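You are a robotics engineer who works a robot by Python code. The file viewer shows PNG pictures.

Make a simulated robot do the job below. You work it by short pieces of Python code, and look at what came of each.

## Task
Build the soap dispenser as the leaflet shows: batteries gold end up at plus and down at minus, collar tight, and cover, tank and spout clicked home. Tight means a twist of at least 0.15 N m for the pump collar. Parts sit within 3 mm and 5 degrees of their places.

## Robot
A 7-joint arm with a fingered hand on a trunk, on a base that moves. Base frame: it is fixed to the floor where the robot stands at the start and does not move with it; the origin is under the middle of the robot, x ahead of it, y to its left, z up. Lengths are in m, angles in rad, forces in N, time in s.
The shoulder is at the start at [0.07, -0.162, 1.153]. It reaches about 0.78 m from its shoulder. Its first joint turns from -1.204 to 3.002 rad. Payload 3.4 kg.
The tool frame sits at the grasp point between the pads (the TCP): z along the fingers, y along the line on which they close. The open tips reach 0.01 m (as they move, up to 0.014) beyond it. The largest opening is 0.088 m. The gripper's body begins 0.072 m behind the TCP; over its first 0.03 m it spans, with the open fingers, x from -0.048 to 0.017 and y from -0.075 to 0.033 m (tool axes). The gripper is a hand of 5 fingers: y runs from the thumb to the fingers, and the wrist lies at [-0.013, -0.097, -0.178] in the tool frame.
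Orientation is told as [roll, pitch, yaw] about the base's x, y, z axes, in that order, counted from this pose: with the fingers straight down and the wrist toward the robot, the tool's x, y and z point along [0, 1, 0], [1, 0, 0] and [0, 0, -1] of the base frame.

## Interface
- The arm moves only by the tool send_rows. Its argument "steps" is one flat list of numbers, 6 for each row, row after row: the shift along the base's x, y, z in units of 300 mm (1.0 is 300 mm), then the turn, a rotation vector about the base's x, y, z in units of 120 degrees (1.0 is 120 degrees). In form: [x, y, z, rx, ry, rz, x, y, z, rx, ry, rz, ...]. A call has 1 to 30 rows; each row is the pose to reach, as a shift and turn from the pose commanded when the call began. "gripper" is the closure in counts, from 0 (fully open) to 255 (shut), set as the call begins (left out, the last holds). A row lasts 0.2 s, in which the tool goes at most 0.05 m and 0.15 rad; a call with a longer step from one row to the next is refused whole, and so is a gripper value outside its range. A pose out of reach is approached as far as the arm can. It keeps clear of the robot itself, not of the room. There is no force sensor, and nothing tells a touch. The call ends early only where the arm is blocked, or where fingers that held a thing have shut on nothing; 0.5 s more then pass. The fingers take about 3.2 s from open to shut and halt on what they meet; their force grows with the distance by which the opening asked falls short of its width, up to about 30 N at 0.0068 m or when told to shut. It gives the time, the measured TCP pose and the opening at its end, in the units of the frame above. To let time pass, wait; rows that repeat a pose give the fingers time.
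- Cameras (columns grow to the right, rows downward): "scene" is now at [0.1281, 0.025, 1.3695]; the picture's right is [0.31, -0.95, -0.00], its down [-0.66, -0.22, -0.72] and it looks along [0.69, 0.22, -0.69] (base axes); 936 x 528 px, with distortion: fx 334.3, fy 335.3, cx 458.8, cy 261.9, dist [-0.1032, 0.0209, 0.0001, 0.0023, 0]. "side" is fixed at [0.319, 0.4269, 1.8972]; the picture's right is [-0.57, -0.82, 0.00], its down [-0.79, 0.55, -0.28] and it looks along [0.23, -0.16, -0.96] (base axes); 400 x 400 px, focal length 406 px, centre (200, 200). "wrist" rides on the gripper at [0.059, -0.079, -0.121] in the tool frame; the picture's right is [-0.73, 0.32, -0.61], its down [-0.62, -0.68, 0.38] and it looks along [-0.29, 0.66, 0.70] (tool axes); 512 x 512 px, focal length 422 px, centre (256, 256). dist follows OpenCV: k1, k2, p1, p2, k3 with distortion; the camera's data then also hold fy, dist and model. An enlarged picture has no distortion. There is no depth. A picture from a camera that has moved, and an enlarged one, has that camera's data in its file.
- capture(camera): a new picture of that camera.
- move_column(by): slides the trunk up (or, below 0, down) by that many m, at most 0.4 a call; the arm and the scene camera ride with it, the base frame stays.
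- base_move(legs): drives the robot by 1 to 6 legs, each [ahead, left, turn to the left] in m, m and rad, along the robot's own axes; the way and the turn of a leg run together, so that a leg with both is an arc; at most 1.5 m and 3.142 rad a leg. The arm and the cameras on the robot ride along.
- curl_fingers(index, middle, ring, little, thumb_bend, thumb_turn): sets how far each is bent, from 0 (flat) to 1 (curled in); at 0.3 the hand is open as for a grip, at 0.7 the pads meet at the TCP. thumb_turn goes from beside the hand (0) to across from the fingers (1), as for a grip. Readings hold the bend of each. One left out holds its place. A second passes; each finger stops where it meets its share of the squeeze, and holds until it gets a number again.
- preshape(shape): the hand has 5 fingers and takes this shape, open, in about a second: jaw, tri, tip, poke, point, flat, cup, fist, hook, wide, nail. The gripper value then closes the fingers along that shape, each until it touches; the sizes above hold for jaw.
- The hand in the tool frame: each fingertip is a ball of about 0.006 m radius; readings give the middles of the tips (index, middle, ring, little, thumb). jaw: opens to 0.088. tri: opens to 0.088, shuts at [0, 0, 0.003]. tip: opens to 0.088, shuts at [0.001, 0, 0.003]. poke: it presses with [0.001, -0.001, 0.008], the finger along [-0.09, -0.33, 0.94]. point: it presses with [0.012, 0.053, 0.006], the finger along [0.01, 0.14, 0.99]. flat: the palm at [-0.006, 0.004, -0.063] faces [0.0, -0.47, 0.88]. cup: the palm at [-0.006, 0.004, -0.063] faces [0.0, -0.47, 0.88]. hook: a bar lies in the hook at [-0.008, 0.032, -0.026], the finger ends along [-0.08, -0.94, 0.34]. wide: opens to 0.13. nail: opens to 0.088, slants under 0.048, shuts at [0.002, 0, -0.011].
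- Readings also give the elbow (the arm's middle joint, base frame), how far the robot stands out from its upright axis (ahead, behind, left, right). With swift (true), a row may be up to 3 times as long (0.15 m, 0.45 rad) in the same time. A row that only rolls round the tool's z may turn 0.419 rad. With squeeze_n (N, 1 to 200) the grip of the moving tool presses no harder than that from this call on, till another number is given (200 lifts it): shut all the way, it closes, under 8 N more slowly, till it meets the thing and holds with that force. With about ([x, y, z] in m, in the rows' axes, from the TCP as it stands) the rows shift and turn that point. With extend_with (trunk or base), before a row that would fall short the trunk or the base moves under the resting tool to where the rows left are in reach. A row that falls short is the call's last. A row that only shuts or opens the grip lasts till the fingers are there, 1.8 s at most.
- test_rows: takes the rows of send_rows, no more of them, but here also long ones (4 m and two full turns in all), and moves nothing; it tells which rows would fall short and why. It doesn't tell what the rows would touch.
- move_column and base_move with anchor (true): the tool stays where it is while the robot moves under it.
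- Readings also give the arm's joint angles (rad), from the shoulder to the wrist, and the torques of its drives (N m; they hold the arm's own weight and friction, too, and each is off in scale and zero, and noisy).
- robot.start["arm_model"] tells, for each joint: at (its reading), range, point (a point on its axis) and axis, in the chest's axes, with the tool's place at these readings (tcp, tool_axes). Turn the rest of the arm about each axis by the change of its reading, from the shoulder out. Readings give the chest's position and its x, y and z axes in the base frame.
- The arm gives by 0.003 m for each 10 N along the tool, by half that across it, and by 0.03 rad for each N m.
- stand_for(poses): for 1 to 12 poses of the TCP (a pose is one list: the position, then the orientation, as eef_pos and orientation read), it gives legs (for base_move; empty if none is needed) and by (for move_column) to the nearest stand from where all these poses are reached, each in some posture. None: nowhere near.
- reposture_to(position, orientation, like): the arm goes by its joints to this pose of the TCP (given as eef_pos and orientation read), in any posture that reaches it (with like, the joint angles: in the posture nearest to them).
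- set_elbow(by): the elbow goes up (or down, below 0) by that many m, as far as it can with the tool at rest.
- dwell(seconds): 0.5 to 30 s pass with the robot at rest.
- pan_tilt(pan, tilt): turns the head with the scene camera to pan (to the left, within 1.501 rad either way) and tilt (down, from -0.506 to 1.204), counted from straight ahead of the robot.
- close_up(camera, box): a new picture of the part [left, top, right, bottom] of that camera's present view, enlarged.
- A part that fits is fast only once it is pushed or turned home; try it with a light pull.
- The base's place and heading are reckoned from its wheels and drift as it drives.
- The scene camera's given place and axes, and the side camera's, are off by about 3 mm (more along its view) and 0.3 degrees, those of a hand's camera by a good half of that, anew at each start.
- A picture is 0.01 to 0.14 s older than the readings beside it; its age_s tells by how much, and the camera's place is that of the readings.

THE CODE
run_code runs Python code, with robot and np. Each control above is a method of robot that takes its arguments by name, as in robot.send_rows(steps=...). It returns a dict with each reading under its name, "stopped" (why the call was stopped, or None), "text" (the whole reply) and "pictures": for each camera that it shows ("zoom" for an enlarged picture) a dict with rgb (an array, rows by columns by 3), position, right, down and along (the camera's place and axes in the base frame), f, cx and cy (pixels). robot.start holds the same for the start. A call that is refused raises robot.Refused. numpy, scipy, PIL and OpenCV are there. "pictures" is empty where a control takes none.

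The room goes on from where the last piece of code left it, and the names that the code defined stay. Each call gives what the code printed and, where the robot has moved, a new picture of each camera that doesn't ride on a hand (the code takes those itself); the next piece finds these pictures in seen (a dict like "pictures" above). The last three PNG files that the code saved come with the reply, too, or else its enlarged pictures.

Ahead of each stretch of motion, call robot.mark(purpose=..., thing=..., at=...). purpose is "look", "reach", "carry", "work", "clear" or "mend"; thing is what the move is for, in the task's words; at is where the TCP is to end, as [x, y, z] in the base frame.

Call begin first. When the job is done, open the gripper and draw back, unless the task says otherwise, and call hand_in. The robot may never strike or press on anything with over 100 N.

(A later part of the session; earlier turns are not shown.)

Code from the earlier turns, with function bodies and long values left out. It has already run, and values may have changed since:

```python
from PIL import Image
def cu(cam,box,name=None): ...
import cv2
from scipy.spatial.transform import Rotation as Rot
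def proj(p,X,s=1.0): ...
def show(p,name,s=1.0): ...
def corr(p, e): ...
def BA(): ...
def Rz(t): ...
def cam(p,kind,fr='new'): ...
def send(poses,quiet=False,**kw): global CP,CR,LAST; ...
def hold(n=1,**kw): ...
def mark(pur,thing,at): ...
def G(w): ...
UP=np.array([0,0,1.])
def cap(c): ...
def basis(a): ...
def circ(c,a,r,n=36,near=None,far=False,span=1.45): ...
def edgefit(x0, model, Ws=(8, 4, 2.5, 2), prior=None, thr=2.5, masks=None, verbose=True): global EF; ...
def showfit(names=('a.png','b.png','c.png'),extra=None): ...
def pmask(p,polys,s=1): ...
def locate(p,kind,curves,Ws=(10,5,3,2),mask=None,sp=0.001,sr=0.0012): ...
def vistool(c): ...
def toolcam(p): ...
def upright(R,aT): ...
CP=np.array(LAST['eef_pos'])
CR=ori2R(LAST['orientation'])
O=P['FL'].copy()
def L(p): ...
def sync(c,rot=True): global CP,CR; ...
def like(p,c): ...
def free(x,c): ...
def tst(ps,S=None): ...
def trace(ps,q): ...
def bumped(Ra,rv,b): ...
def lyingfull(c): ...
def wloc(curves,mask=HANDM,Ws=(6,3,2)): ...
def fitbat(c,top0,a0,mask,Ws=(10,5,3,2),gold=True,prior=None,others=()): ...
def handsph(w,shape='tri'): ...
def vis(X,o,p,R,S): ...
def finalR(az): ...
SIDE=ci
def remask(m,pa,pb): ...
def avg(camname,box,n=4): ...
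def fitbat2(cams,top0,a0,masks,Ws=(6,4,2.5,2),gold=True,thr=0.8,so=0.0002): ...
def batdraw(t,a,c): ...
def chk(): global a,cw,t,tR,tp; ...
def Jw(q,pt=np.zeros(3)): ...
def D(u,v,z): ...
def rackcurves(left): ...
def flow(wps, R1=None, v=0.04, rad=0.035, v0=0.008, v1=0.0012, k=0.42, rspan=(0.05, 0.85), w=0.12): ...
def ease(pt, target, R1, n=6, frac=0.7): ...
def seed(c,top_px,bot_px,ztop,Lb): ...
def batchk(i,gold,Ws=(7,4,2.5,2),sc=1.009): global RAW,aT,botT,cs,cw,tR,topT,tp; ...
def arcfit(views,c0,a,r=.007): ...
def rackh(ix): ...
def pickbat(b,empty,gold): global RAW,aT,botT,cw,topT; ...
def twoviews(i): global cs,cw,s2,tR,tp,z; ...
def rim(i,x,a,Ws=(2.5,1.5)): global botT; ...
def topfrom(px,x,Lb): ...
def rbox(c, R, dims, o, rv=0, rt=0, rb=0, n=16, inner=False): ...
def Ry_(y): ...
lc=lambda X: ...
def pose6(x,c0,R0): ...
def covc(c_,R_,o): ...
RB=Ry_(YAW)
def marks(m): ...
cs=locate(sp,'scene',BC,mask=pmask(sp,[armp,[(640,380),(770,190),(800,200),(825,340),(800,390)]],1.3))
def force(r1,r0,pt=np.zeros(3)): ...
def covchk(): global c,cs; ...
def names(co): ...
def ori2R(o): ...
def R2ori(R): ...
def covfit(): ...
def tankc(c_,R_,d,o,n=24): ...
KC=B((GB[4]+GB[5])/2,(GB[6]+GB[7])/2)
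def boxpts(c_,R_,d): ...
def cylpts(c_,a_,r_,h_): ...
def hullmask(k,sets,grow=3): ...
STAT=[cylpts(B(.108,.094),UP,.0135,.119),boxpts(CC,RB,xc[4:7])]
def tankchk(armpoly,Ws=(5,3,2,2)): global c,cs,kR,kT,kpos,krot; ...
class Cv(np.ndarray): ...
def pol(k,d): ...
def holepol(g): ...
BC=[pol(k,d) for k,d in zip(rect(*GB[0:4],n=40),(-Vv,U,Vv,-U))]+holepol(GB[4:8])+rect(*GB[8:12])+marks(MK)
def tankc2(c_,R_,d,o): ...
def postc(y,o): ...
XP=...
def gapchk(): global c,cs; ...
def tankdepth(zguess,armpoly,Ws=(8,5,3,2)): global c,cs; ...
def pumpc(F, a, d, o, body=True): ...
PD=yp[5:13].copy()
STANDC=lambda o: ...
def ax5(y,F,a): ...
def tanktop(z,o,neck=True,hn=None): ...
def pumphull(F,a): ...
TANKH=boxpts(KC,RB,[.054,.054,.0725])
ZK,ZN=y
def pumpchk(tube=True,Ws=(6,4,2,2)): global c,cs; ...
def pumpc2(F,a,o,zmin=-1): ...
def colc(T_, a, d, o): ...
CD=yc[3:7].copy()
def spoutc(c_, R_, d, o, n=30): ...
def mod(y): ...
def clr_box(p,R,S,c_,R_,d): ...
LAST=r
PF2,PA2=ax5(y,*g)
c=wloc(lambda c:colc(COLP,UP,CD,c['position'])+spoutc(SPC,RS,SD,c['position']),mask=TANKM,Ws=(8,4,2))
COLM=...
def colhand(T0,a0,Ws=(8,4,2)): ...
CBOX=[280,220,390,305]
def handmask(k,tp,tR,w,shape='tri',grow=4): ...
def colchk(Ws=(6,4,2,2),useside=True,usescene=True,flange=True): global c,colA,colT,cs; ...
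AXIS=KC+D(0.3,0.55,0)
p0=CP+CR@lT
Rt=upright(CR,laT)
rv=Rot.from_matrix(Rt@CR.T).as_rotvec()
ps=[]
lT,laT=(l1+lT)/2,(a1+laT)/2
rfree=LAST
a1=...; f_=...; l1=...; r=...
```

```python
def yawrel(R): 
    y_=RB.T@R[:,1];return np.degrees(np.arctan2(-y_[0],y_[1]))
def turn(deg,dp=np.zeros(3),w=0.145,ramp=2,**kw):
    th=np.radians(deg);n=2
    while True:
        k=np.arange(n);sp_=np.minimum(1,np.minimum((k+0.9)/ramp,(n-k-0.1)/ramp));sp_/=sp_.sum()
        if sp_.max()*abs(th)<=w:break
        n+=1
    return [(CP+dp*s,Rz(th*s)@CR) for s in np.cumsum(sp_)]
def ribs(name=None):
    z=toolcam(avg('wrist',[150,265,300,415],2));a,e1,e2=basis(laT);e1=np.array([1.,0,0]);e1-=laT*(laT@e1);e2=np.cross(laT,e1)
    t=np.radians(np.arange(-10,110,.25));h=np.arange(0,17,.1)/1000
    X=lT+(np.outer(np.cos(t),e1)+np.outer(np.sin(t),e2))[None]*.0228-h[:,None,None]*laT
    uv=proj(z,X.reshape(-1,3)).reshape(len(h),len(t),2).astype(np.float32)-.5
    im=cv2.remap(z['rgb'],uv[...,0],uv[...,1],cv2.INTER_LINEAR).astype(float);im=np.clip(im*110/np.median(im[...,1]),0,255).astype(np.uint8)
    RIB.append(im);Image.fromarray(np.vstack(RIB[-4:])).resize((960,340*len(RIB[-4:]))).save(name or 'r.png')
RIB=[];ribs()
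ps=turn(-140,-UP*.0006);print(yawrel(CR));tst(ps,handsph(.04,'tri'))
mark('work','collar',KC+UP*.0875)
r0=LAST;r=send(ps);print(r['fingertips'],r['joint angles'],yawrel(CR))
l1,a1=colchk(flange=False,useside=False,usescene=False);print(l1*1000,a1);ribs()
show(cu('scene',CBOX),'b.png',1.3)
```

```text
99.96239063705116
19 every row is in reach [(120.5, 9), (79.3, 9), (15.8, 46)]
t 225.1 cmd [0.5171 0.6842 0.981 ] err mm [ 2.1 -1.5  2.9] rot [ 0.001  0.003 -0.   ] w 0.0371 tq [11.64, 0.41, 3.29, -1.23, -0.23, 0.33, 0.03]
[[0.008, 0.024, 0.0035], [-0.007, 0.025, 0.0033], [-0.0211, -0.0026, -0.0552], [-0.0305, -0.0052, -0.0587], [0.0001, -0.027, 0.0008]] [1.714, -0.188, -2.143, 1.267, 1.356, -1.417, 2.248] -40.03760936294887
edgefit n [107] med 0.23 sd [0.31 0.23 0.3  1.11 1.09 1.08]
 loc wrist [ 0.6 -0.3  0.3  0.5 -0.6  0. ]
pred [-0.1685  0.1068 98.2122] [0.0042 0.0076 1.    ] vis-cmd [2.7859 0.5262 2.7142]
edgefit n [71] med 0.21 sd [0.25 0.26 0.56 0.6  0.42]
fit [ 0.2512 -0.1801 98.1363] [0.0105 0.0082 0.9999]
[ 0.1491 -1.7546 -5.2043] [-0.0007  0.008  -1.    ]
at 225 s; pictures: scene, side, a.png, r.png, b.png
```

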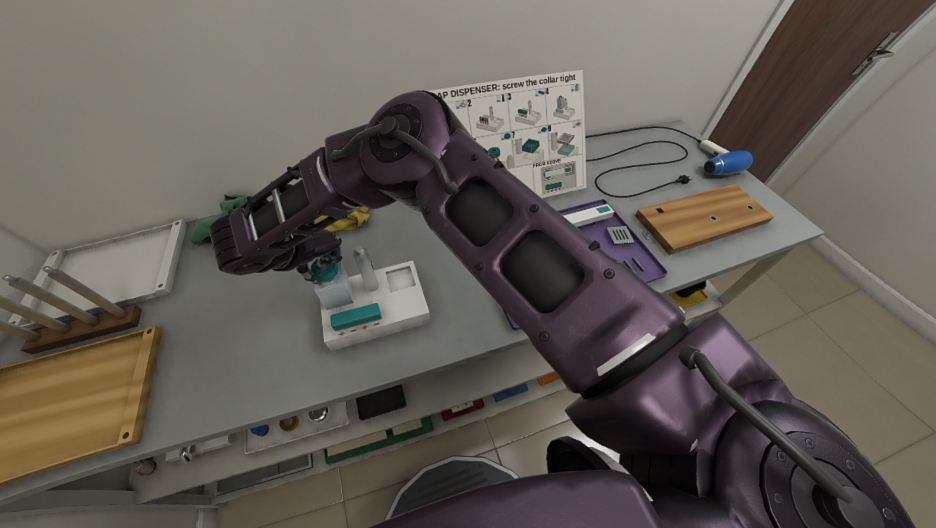

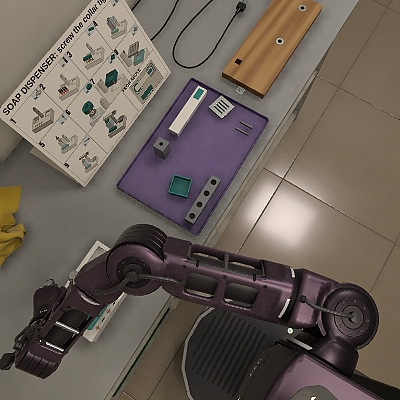

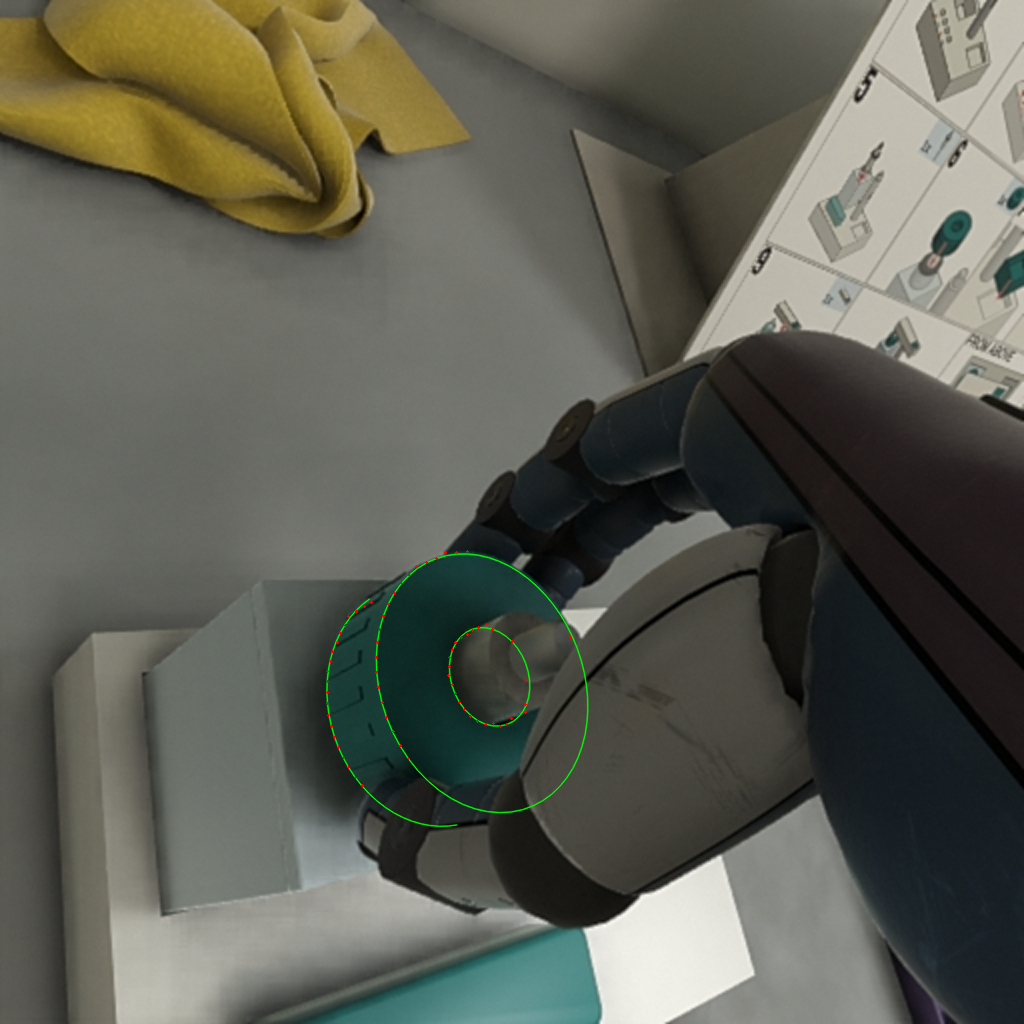

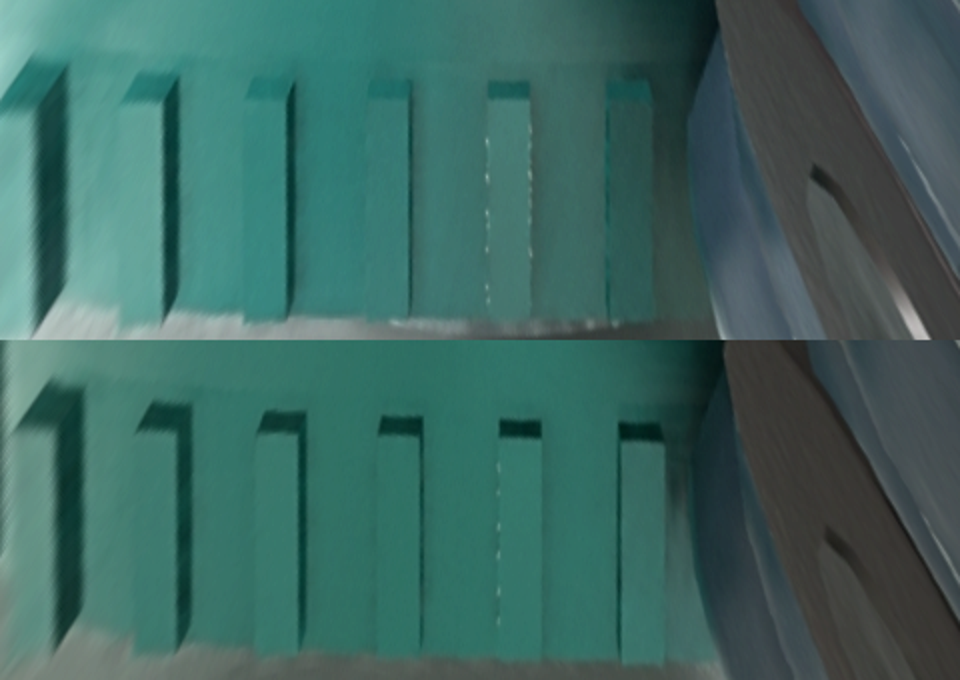

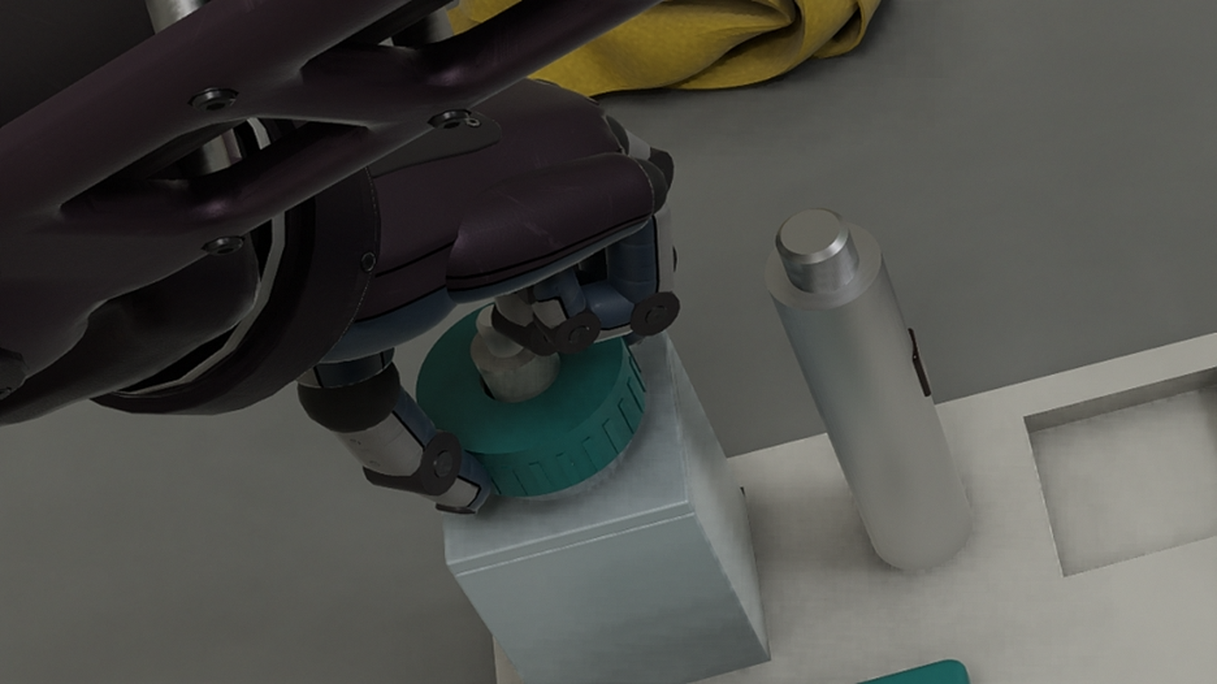

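```python
ps=[(CP,CR)]+turn(152,D(-.5,0,1.5),w=0.2)
tst(ps,handsph(.054,'tri'))
r=send(ps,gripper=G(0.054));print(r['fingertips'],r['joint angles'],yawrel(CR))
lT=lT+np.array([0,0,-.001])
l1,a1=colchk(flange=False,useside=True,Ws=(8,5,3,2));print(l1*1000,a1)
```

```text
16 every row is in reach [(120.5, 9), (79.3, 9), (10.2, 10)]
t 229.5 cmd [0.5169 0.6847 0.9825] err mm [ 1.2 -1.5  1.7] rot [-0.     0.005 -0.   ] w 0.0531 tq [14.82, -0.53, 3.46, 0.48, 0.36, 0.16, 0.03]
[[0.0085, 0.0329, 0.0035], [-0.0077, 0.0326, 0.0032], [-0.0199, -0.0061, -0.0468], [-0.0307, -0.0077, -0.0521], [0.0002, -0.0336, 0.0018]] [1.419, 0.103, -1.644, 0.89, 2.14, -1.178, -1.3] 111.9623906370511
edgefit n [100] med 0.21 sd [0.28 0.25 0.27 1.1  1.08 1.08]
 loc wrist [-0.2 -1.8  1.1  0.8 -0.3 -0. ]
pred [-0.9825  0.9301 98.2855] [-0.0045  0.004   1.    ] vis-cmd [-1.0718  0.2825  0.2936]
edgefit n [153] med 0.22 sd [0.47 0.57 0.51 0.93 0.78 1.05]
 loc scene [-0.2  0.3  0.2 -0.1 -0.  -0. ]
edgefit n [79, 106, 74] med 0.29 sd [0.06 0.07 0.11 0.22 0.25]
fit [-0.1602  0.2681 97.7523] [-0.0032  0.0028  1.    ]
[ 1.5714 -2.3221 -5.7377] [ 0.0053  0.0028 -1.    ]
at 229 s; pictures: scene, side, a.png, b.png, c.png
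```

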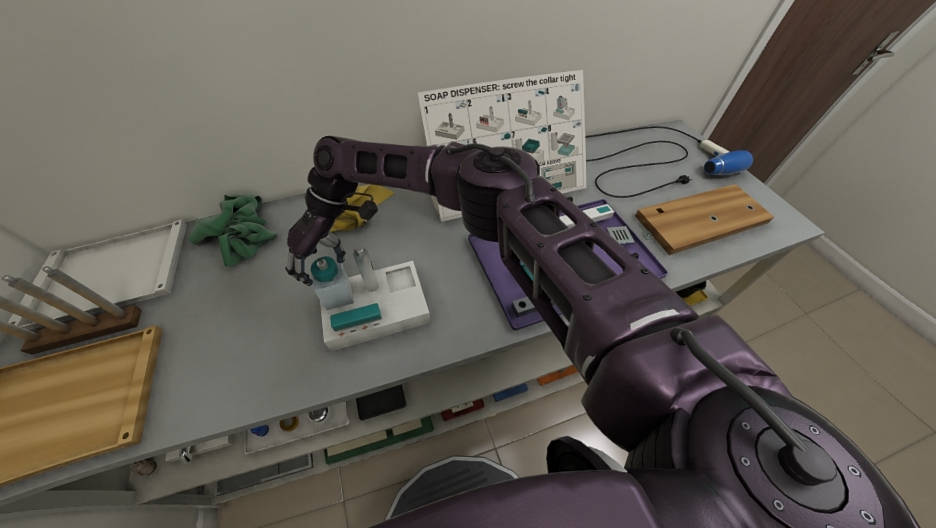

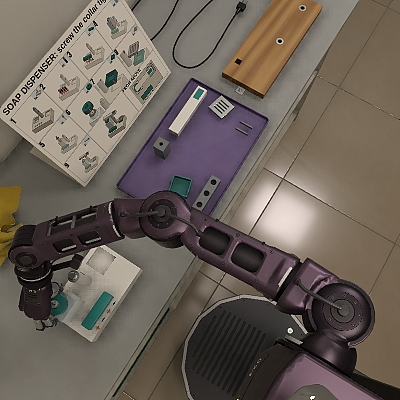

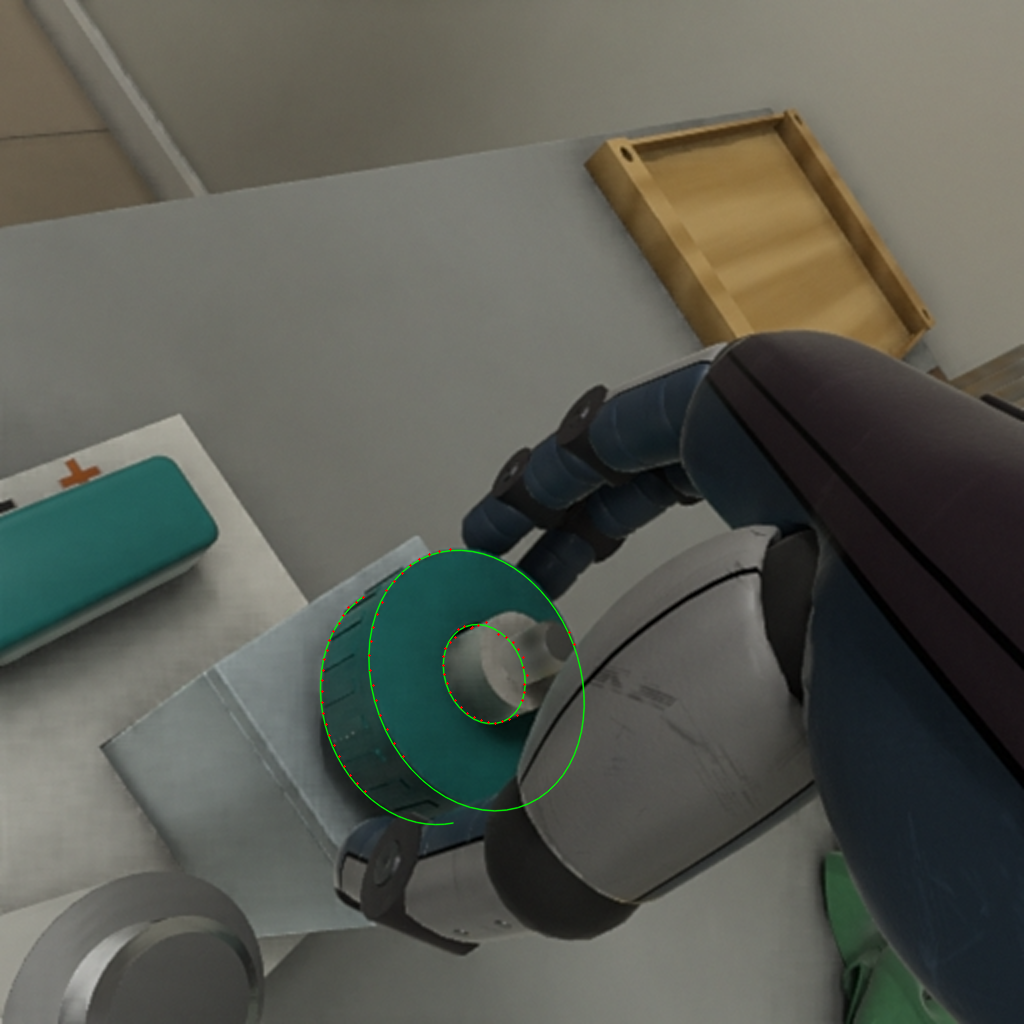

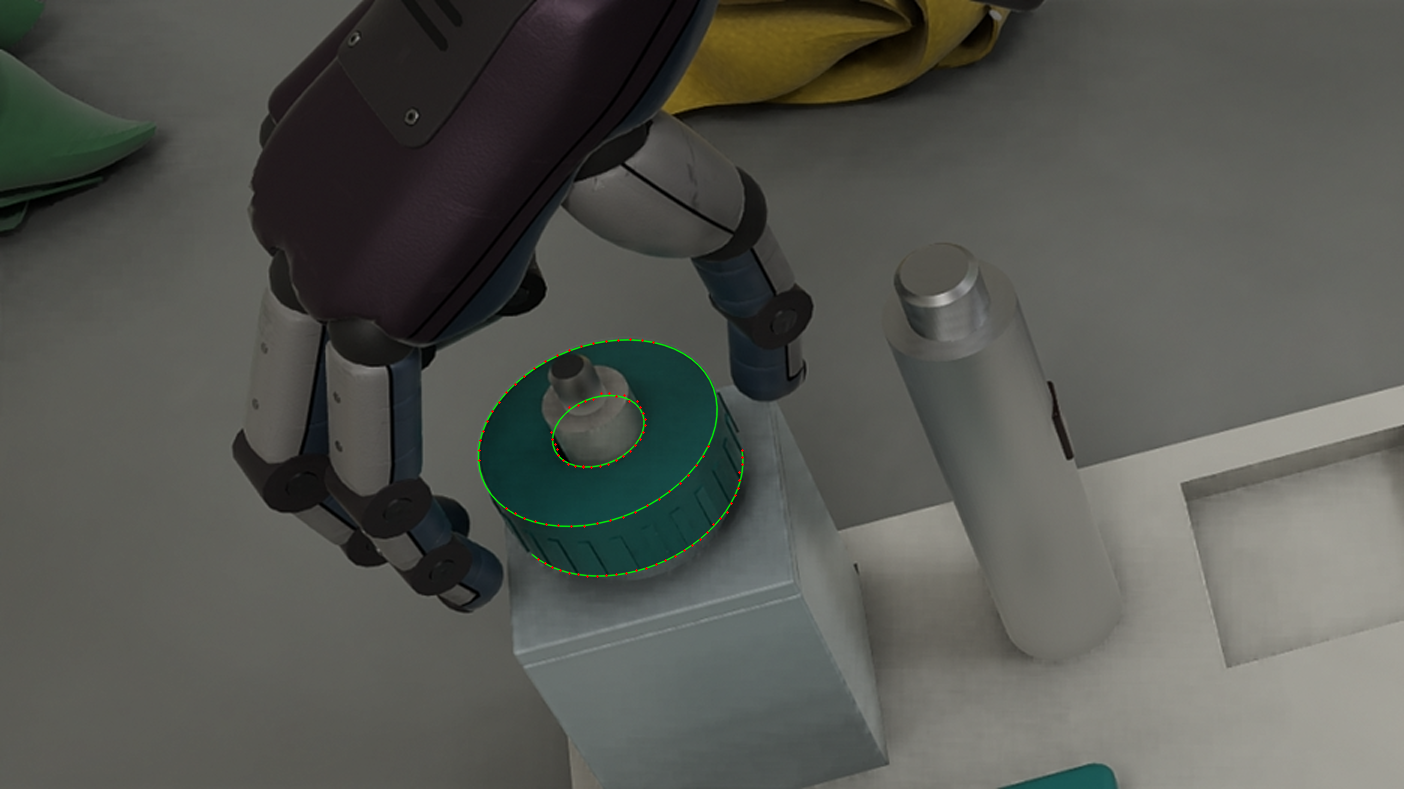

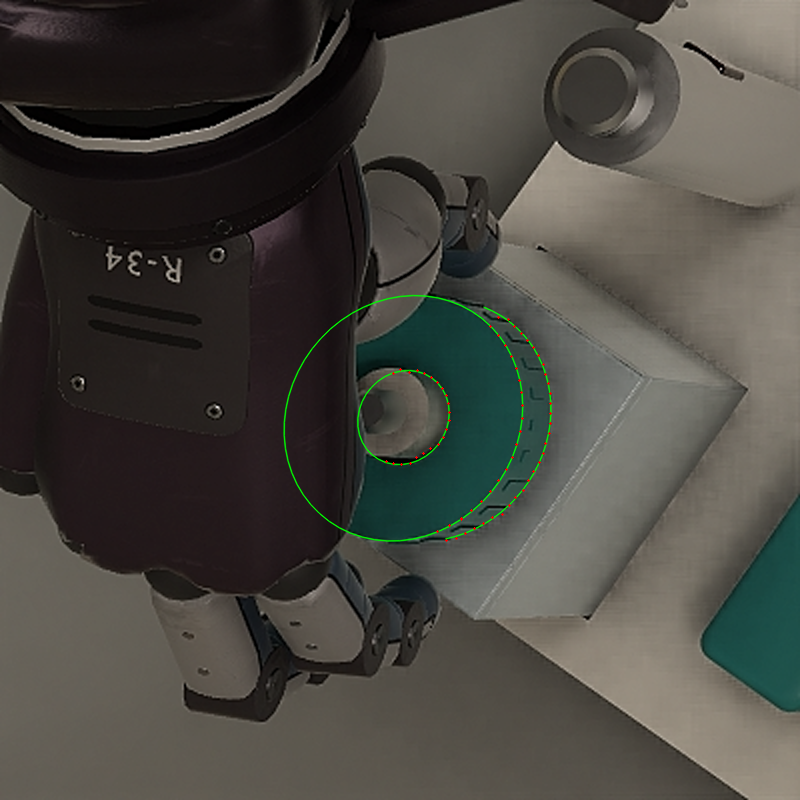

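```python
def stroke(deg=-147,dp=D(0,0,-1.3),sq=12):
    global lT,laT
    ribs()
    r=send([(CP,CR)]+turn(deg,dp,w=0.17),gripper=G(0.034),squeeze_n=sq);print(r['fingertips'],r['joint angles'],yawrel(CR))
    lT=np.array([.0005,-.0018,lT[2]])
    l1,a1=colchk(flange=False,useside=False,usescene=False);print(l1*1000,a1);lT=np.array([l1[0],l1[1],l1[2]]);ribs()
def back(deg=147,dp=np.zeros(3)):
    global lT,laT
    r=send([(CP,CR)]+turn(deg,dp,w=0.22),gripper=G(0.053));print(r['joint angles'],yawrel(CR))
    l1,a1=colchk(flange=False,useside=True,Ws=(8,5,3,2));print(l1*1000,a1);lT=l1
lT=l1;stroke(dp=D(-.8,-.3,-1.3))
```

```text
t 234.1 cmd [0.5163 0.6853 0.9812] err mm [ 2.4 -2.4  0.6] rot [-0.    -0.005  0.005] w 0.0371 tq [14.39, 0.36, 4.33, -2.05, -1.05, 0.18, 0.2]
[[0.0074, 0.024, 0.0032], [-0.0069, 0.024, 0.0031], [-0.0216, -0.0046, -0.0552], [-0.0309, -0.0047, -0.0589], [0.0, -0.0261, 0.0023]] [1.691, -0.145, -2.1, 1.326, 1.258, -1.415, 2.208] -35.03760936294889
edgefit n [76] med 0.04 sd [0.32 0.22 0.35 1.13 1.08 1.07]
 loc wrist [ 0.5  0.5 -0.6 -0.2 -0.1 -0. ]
pred [ 0.244  -0.1508 96.5511] [0.0049 0.0013 1.    ] vis-cmd [4.2628 0.8362 0.4005]
edgefit n [71] med 0.23 sd [0.24 0.22 0.51 0.6  0.4 ]
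fit [ 0.3484  0.0895 96.5579] [0.0106 0.0036 0.9999]
[ 0.5516 -1.5431 -5.7442] [ 0.0003  0.0087 -1.    ]
at 234 s; pictures: scene, side, a.png, r.png
```

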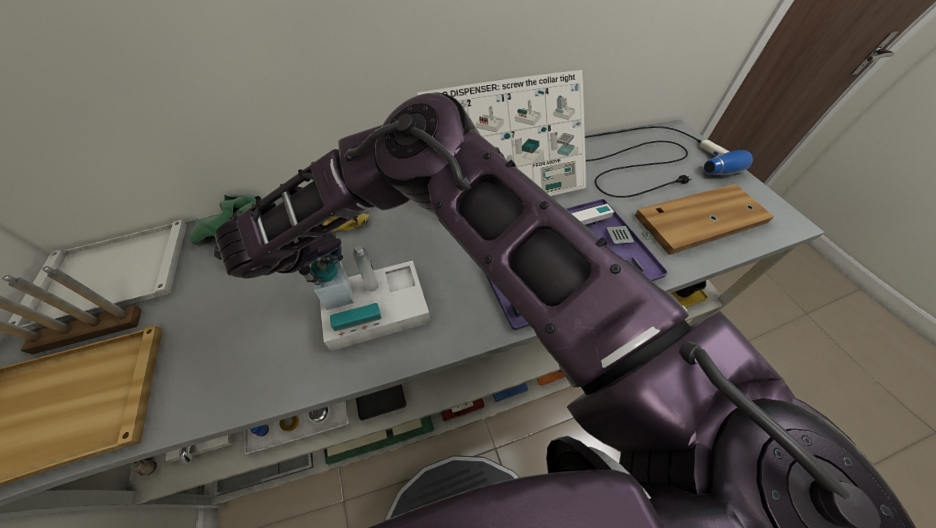

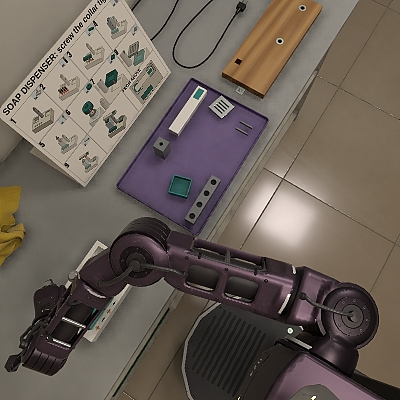

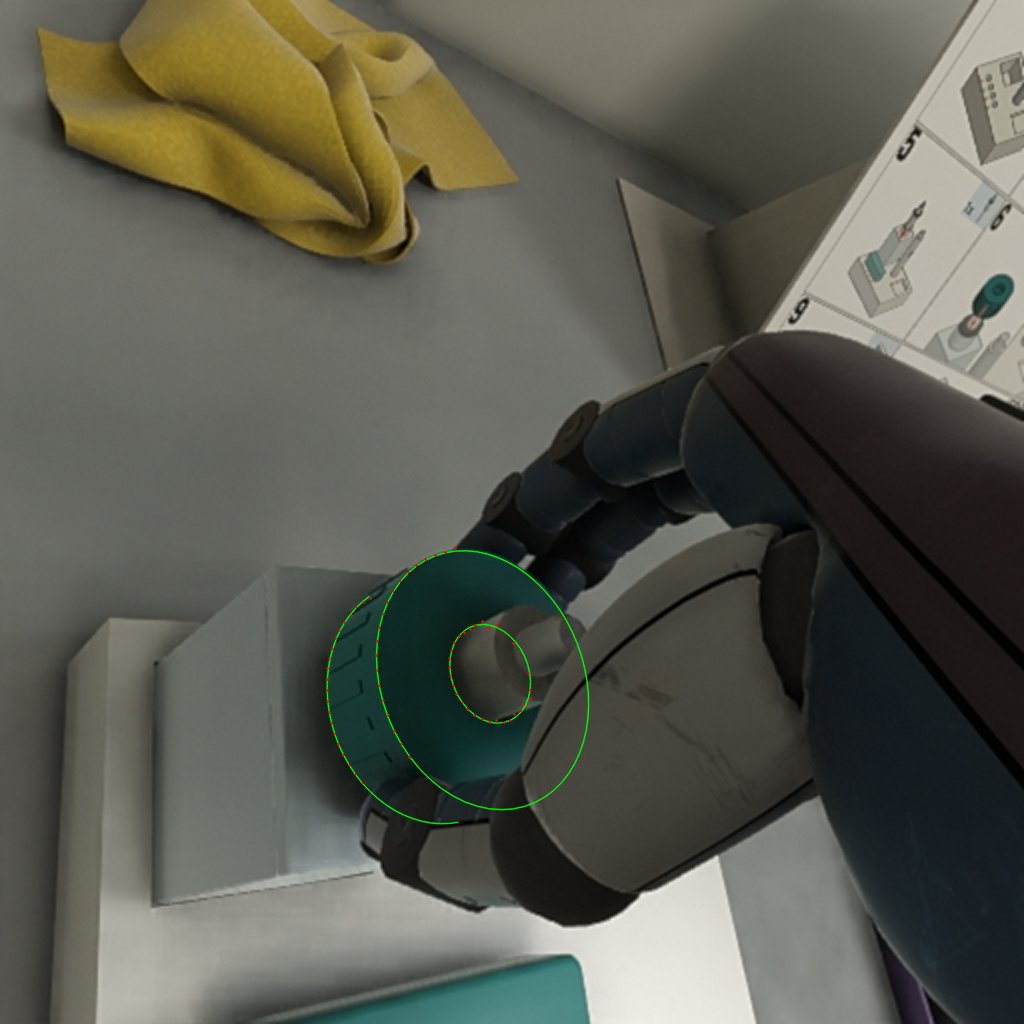

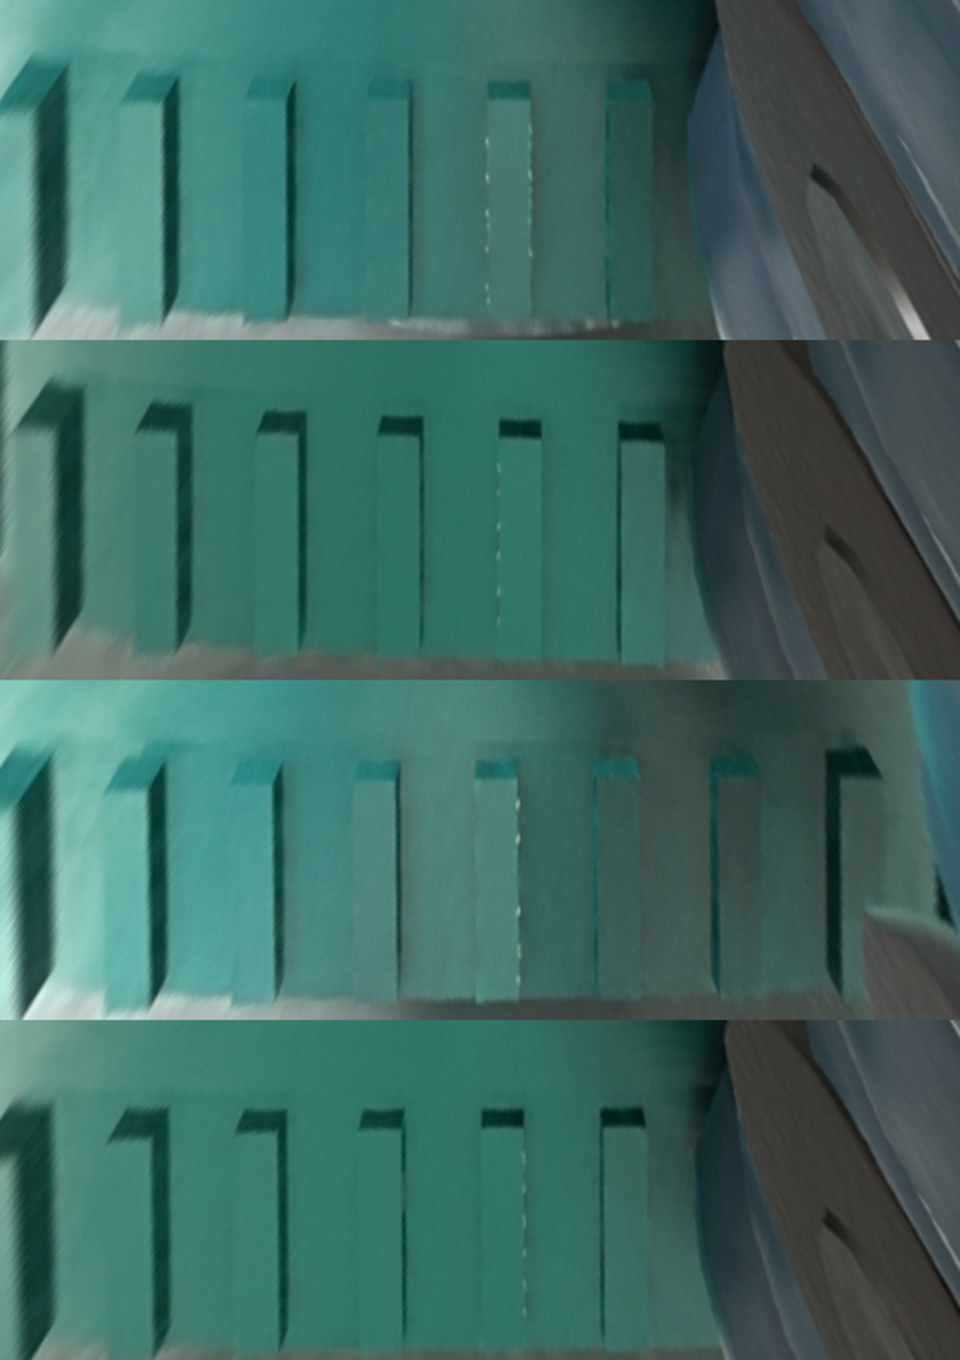

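```python
back(147,D(1.6,-.5,0))
stroke(-150,dp=D(-.3,.7,-1.3))
```

```text
t 238.0 cmd [0.5165 0.6836 0.9812] err mm [ 0.6 -2.5  0.5] rot [0.002 0.005 0.004] w 0.053 tq [14.77, -0.82, 3.55, 0.23, 0.3, 0.14, 0.04]
[1.424, 0.113, -1.669, 0.908, 2.162, -1.162, -1.309] 111.9623906370511
edgefit n [97] med 0.24 sd [0.28 0.25 0.29 1.11 1.09 1.08]
 loc wrist [ 0.9 -0.5  2.1  0.5 -0.1  0. ]
pred [ 0.1653 -0.8613 95.747 ] [0.0014 0.0016 1.    ] vis-cmd [-0.4763 -0.6958 -0.4002]
edgefit n [150] med 0.21 sd [0.47 0.57 0.52 0.93 0.78 1.05]
 loc scene [-0.1  0.2  0.1 -0.1  0.  -0. ]
edgefit n [75, 104, 67] med 0.26 sd [0.06 0.07 0.11 0.22 0.24]
fit [-0.1133  0.2741 96.5423] [-0.0056  0.0011  1.    ]
[-0.6013 -1.7097 -6.5458] [ 0.0015  0.0102 -0.9999]
t 242.6 cmd [0.517  0.6842 0.9799] err mm [ 0.7  0.  -0.9] rot [ 0.001  0.002 -0.002] w 0.0388 tq [13.9, 0.75, 3.44, -1.41, -0.36, -0.78, 0.02]
[[0.0081, 0.0245, 0.0033], [-0.0069, 0.025, 0.0022], [-0.0213, -0.0039, -0.0543], [-0.0309, -0.0054, -0.0587], [-0.0002, -0.0271, 0.0022]] [1.698, -0.169, -2.119, 1.292, 1.311, -1.422, 2.238] -38.037609362948906
edgefit n [101] med 0.23 sd [0.32 0.24 0.3  1.11 1.1  1.08]
 loc wrist [ 0.4 -0.7 -0.3  0.5 -0.6  0.1]
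pred [-0.8642  0.13   95.8377] [0.006  0.0073 1.    ] vis-cmd [1.9112 0.7958 0.1705]
edgefit n [71] med 0.22 sd [0.23 0.24 0.5  0.62 0.4 ]
fit [ 0.0571 -0.2979 95.7557] [ 0.0106 -0.001   0.9999]
[-0.4891 -1.5666 -6.4691] [-0.005  -0.0001 -1.    ]
at 243 s; pictures: scene, side, c.png, a.png, r.png
```

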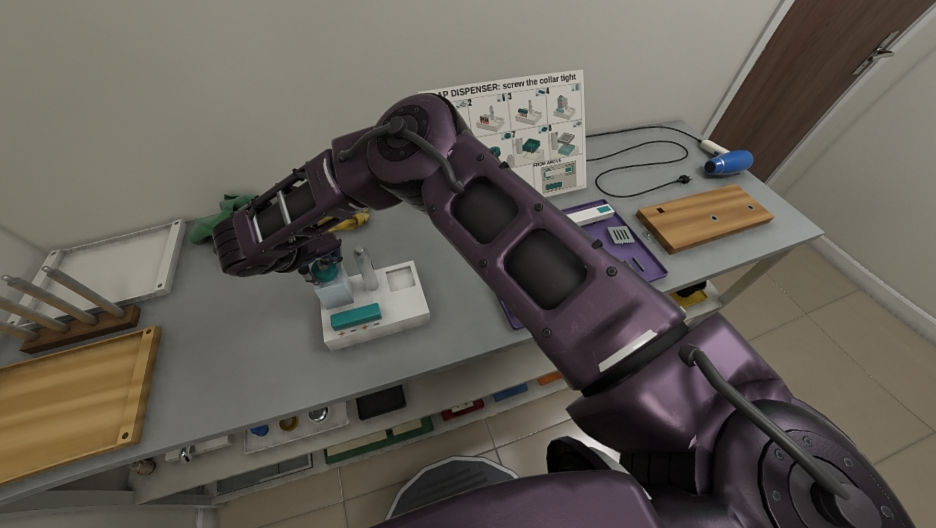

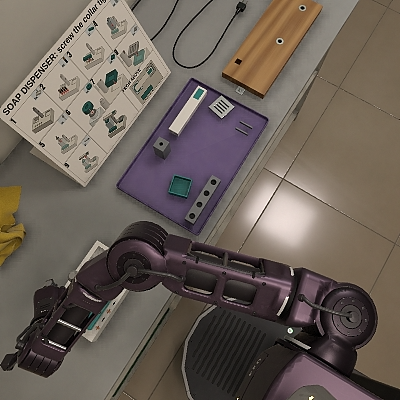

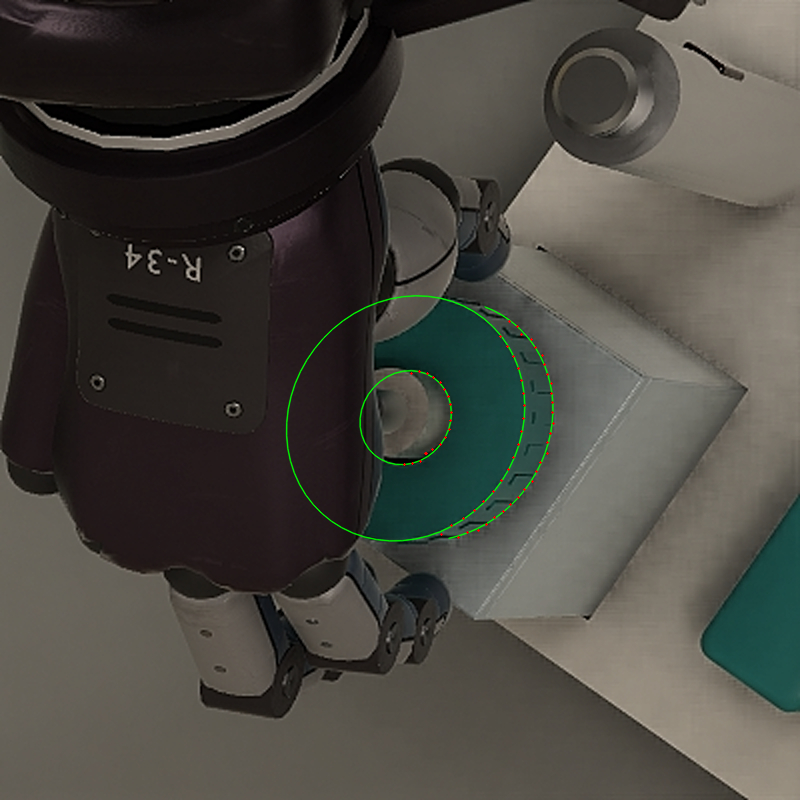

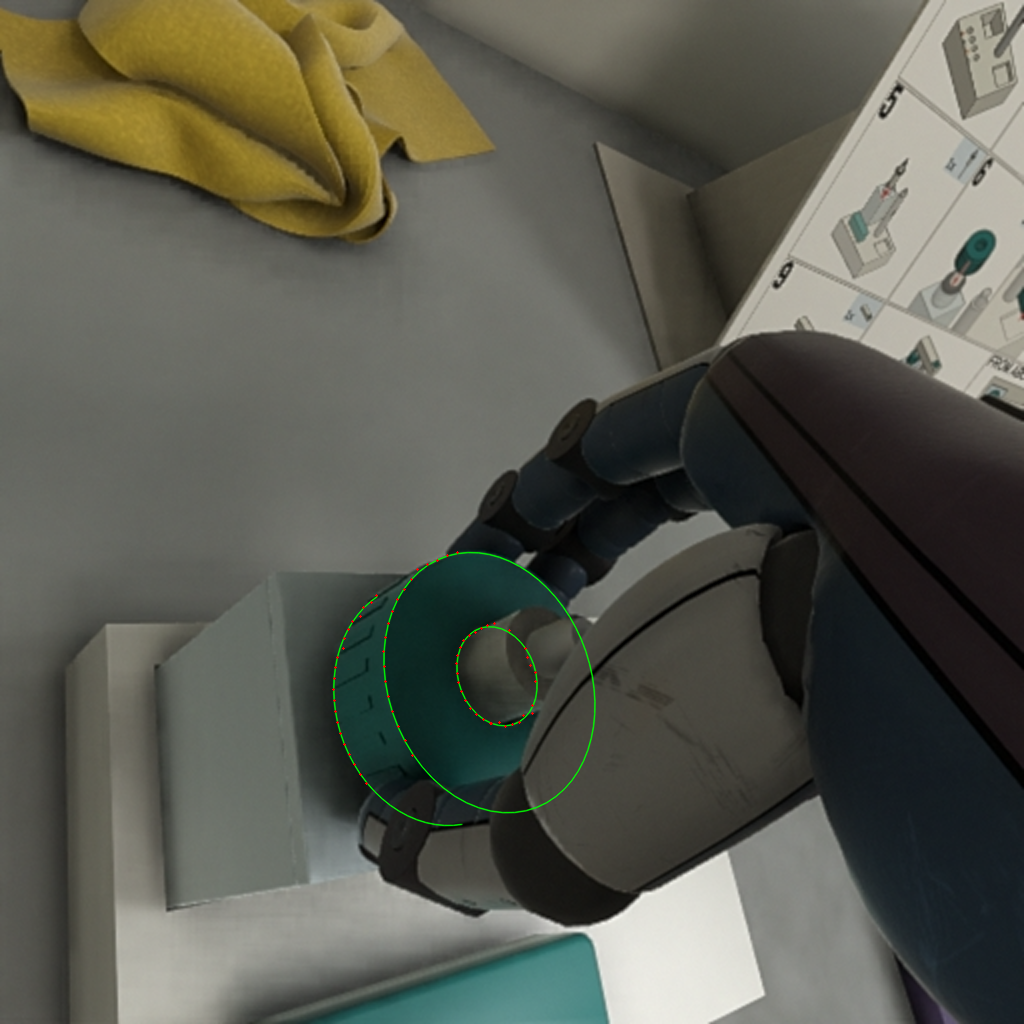

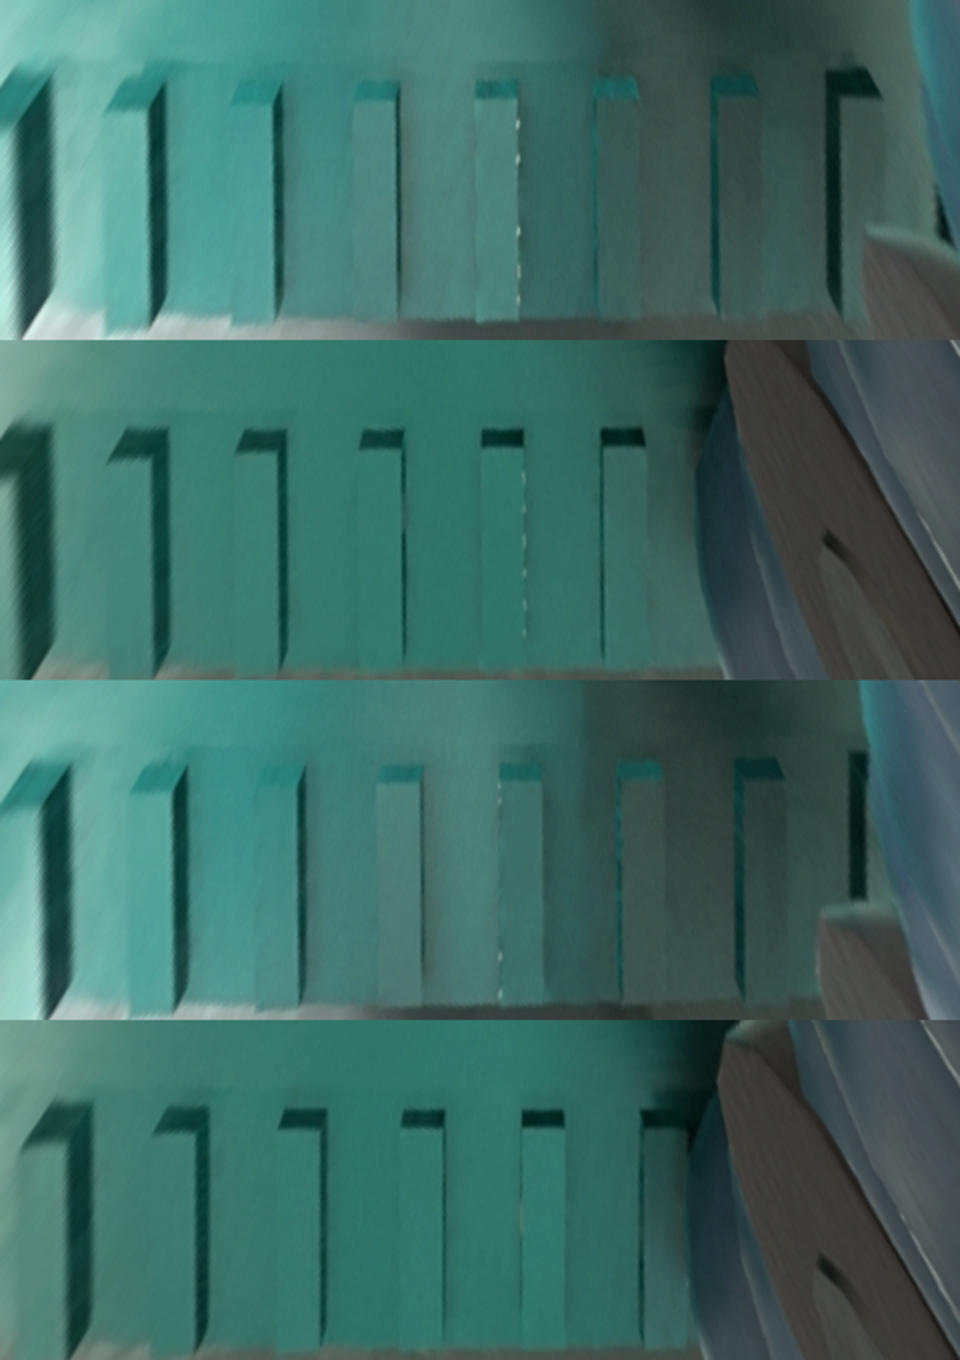

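```python
def wrench(r1,r0,skip6=False):
    J=Jw(r1['joint angles']);dt=np.array(r1['joint torques'])-np.array(r0['joint torques'])
    sg=np.array([.5,.5,.25,.25,.06,5 if skip6 else .06,.04]);A=np.vstack([J.T/sg[:,None],np.diag([0,0,0,1/.07,1/.07,1/1.])]);b=np.concatenate([-dt/sg,np.zeros(6)])
    return np.linalg.lstsq(A,b,rcond=None)[0].round(2),np.sqrt(np.diag(np.linalg.inv(A.T@A))).round(2)
r1=LAST;r=hold(1,gripper=G(0.053));print(wrench(r1,r),wrench(r1,r,True))
r=send(turn(150,D(-.3,.1,0),w=0.22));print(r['joint angles'],yawrel(CR))
lT=np.array([.0005,-.0018,-.0065])
l1,a1=colchk(flange=False,useside=True,Ws=(8,5,3,2));print(l1*1000,a1);lT=l1;ribs()
```

```text
t 243.9 cmd [0.517  0.6842 0.9799] err mm [ 0.5 -0.2 -0.4] rot [ 0.001  0.003 -0.002] w 0.0533 tq [13.21, 0.64, 3.11, -1.12, -0.44, -0.25, 0.0]
(array([-1.42,  1.65, -3.43,  0.01,  0.01,  0.09]), array([0.44, 0.54, 0.78, 0.07, 0.07, 0.06])) (array([-0.74,  1.16, -2.52,  0.02,  0.  ,  0.08]), array([0.92, 0.78, 1.32, 0.07, 0.07, 0.06]))
t 247.2 cmd [0.517  0.6845 0.9799] err mm [ 1.  -2.4 -0.5] rot [ 0.002  0.002 -0.   ] w 0.0533 tq [15.22, -0.18, 3.43, 0.63, 0.32, 0.22, 0.04]
[1.403, 0.11, -1.62, 0.901, 2.107, -1.182, -1.292] 111.9623906370511
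edgefit n [96] med 0.21 sd [0.28 0.25 0.28 1.1  1.09 1.08]
 loc wrist [ 0.  -1.7  2.   1.  -0.3  0.1]
pred [-0.4983 -0.1815 95.0425] [-0.0034  0.0002  1.    ] vis-cmd [-0.7301 -0.95   -0.5681]
edgefit n [151] med 0.23 sd [0.48 0.57 0.52 0.93 0.79 1.06]
 loc scene [-0.2  0.2  0.1 -0.1 -0.1 -0.1]
edgefit n [73, 103, 70] med 0.27 sd [0.07 0.07 0.12 0.24 0.24]
fit [-0.1541  0.324  95.1946] [-0.0072  0.0008  1.    ]
[ 0.1609 -2.3084 -6.654 ] [ 0.0018  0.0068 -1.    ]
at 247 s; pictures: scene, side, b.png, c.png, r.png
```

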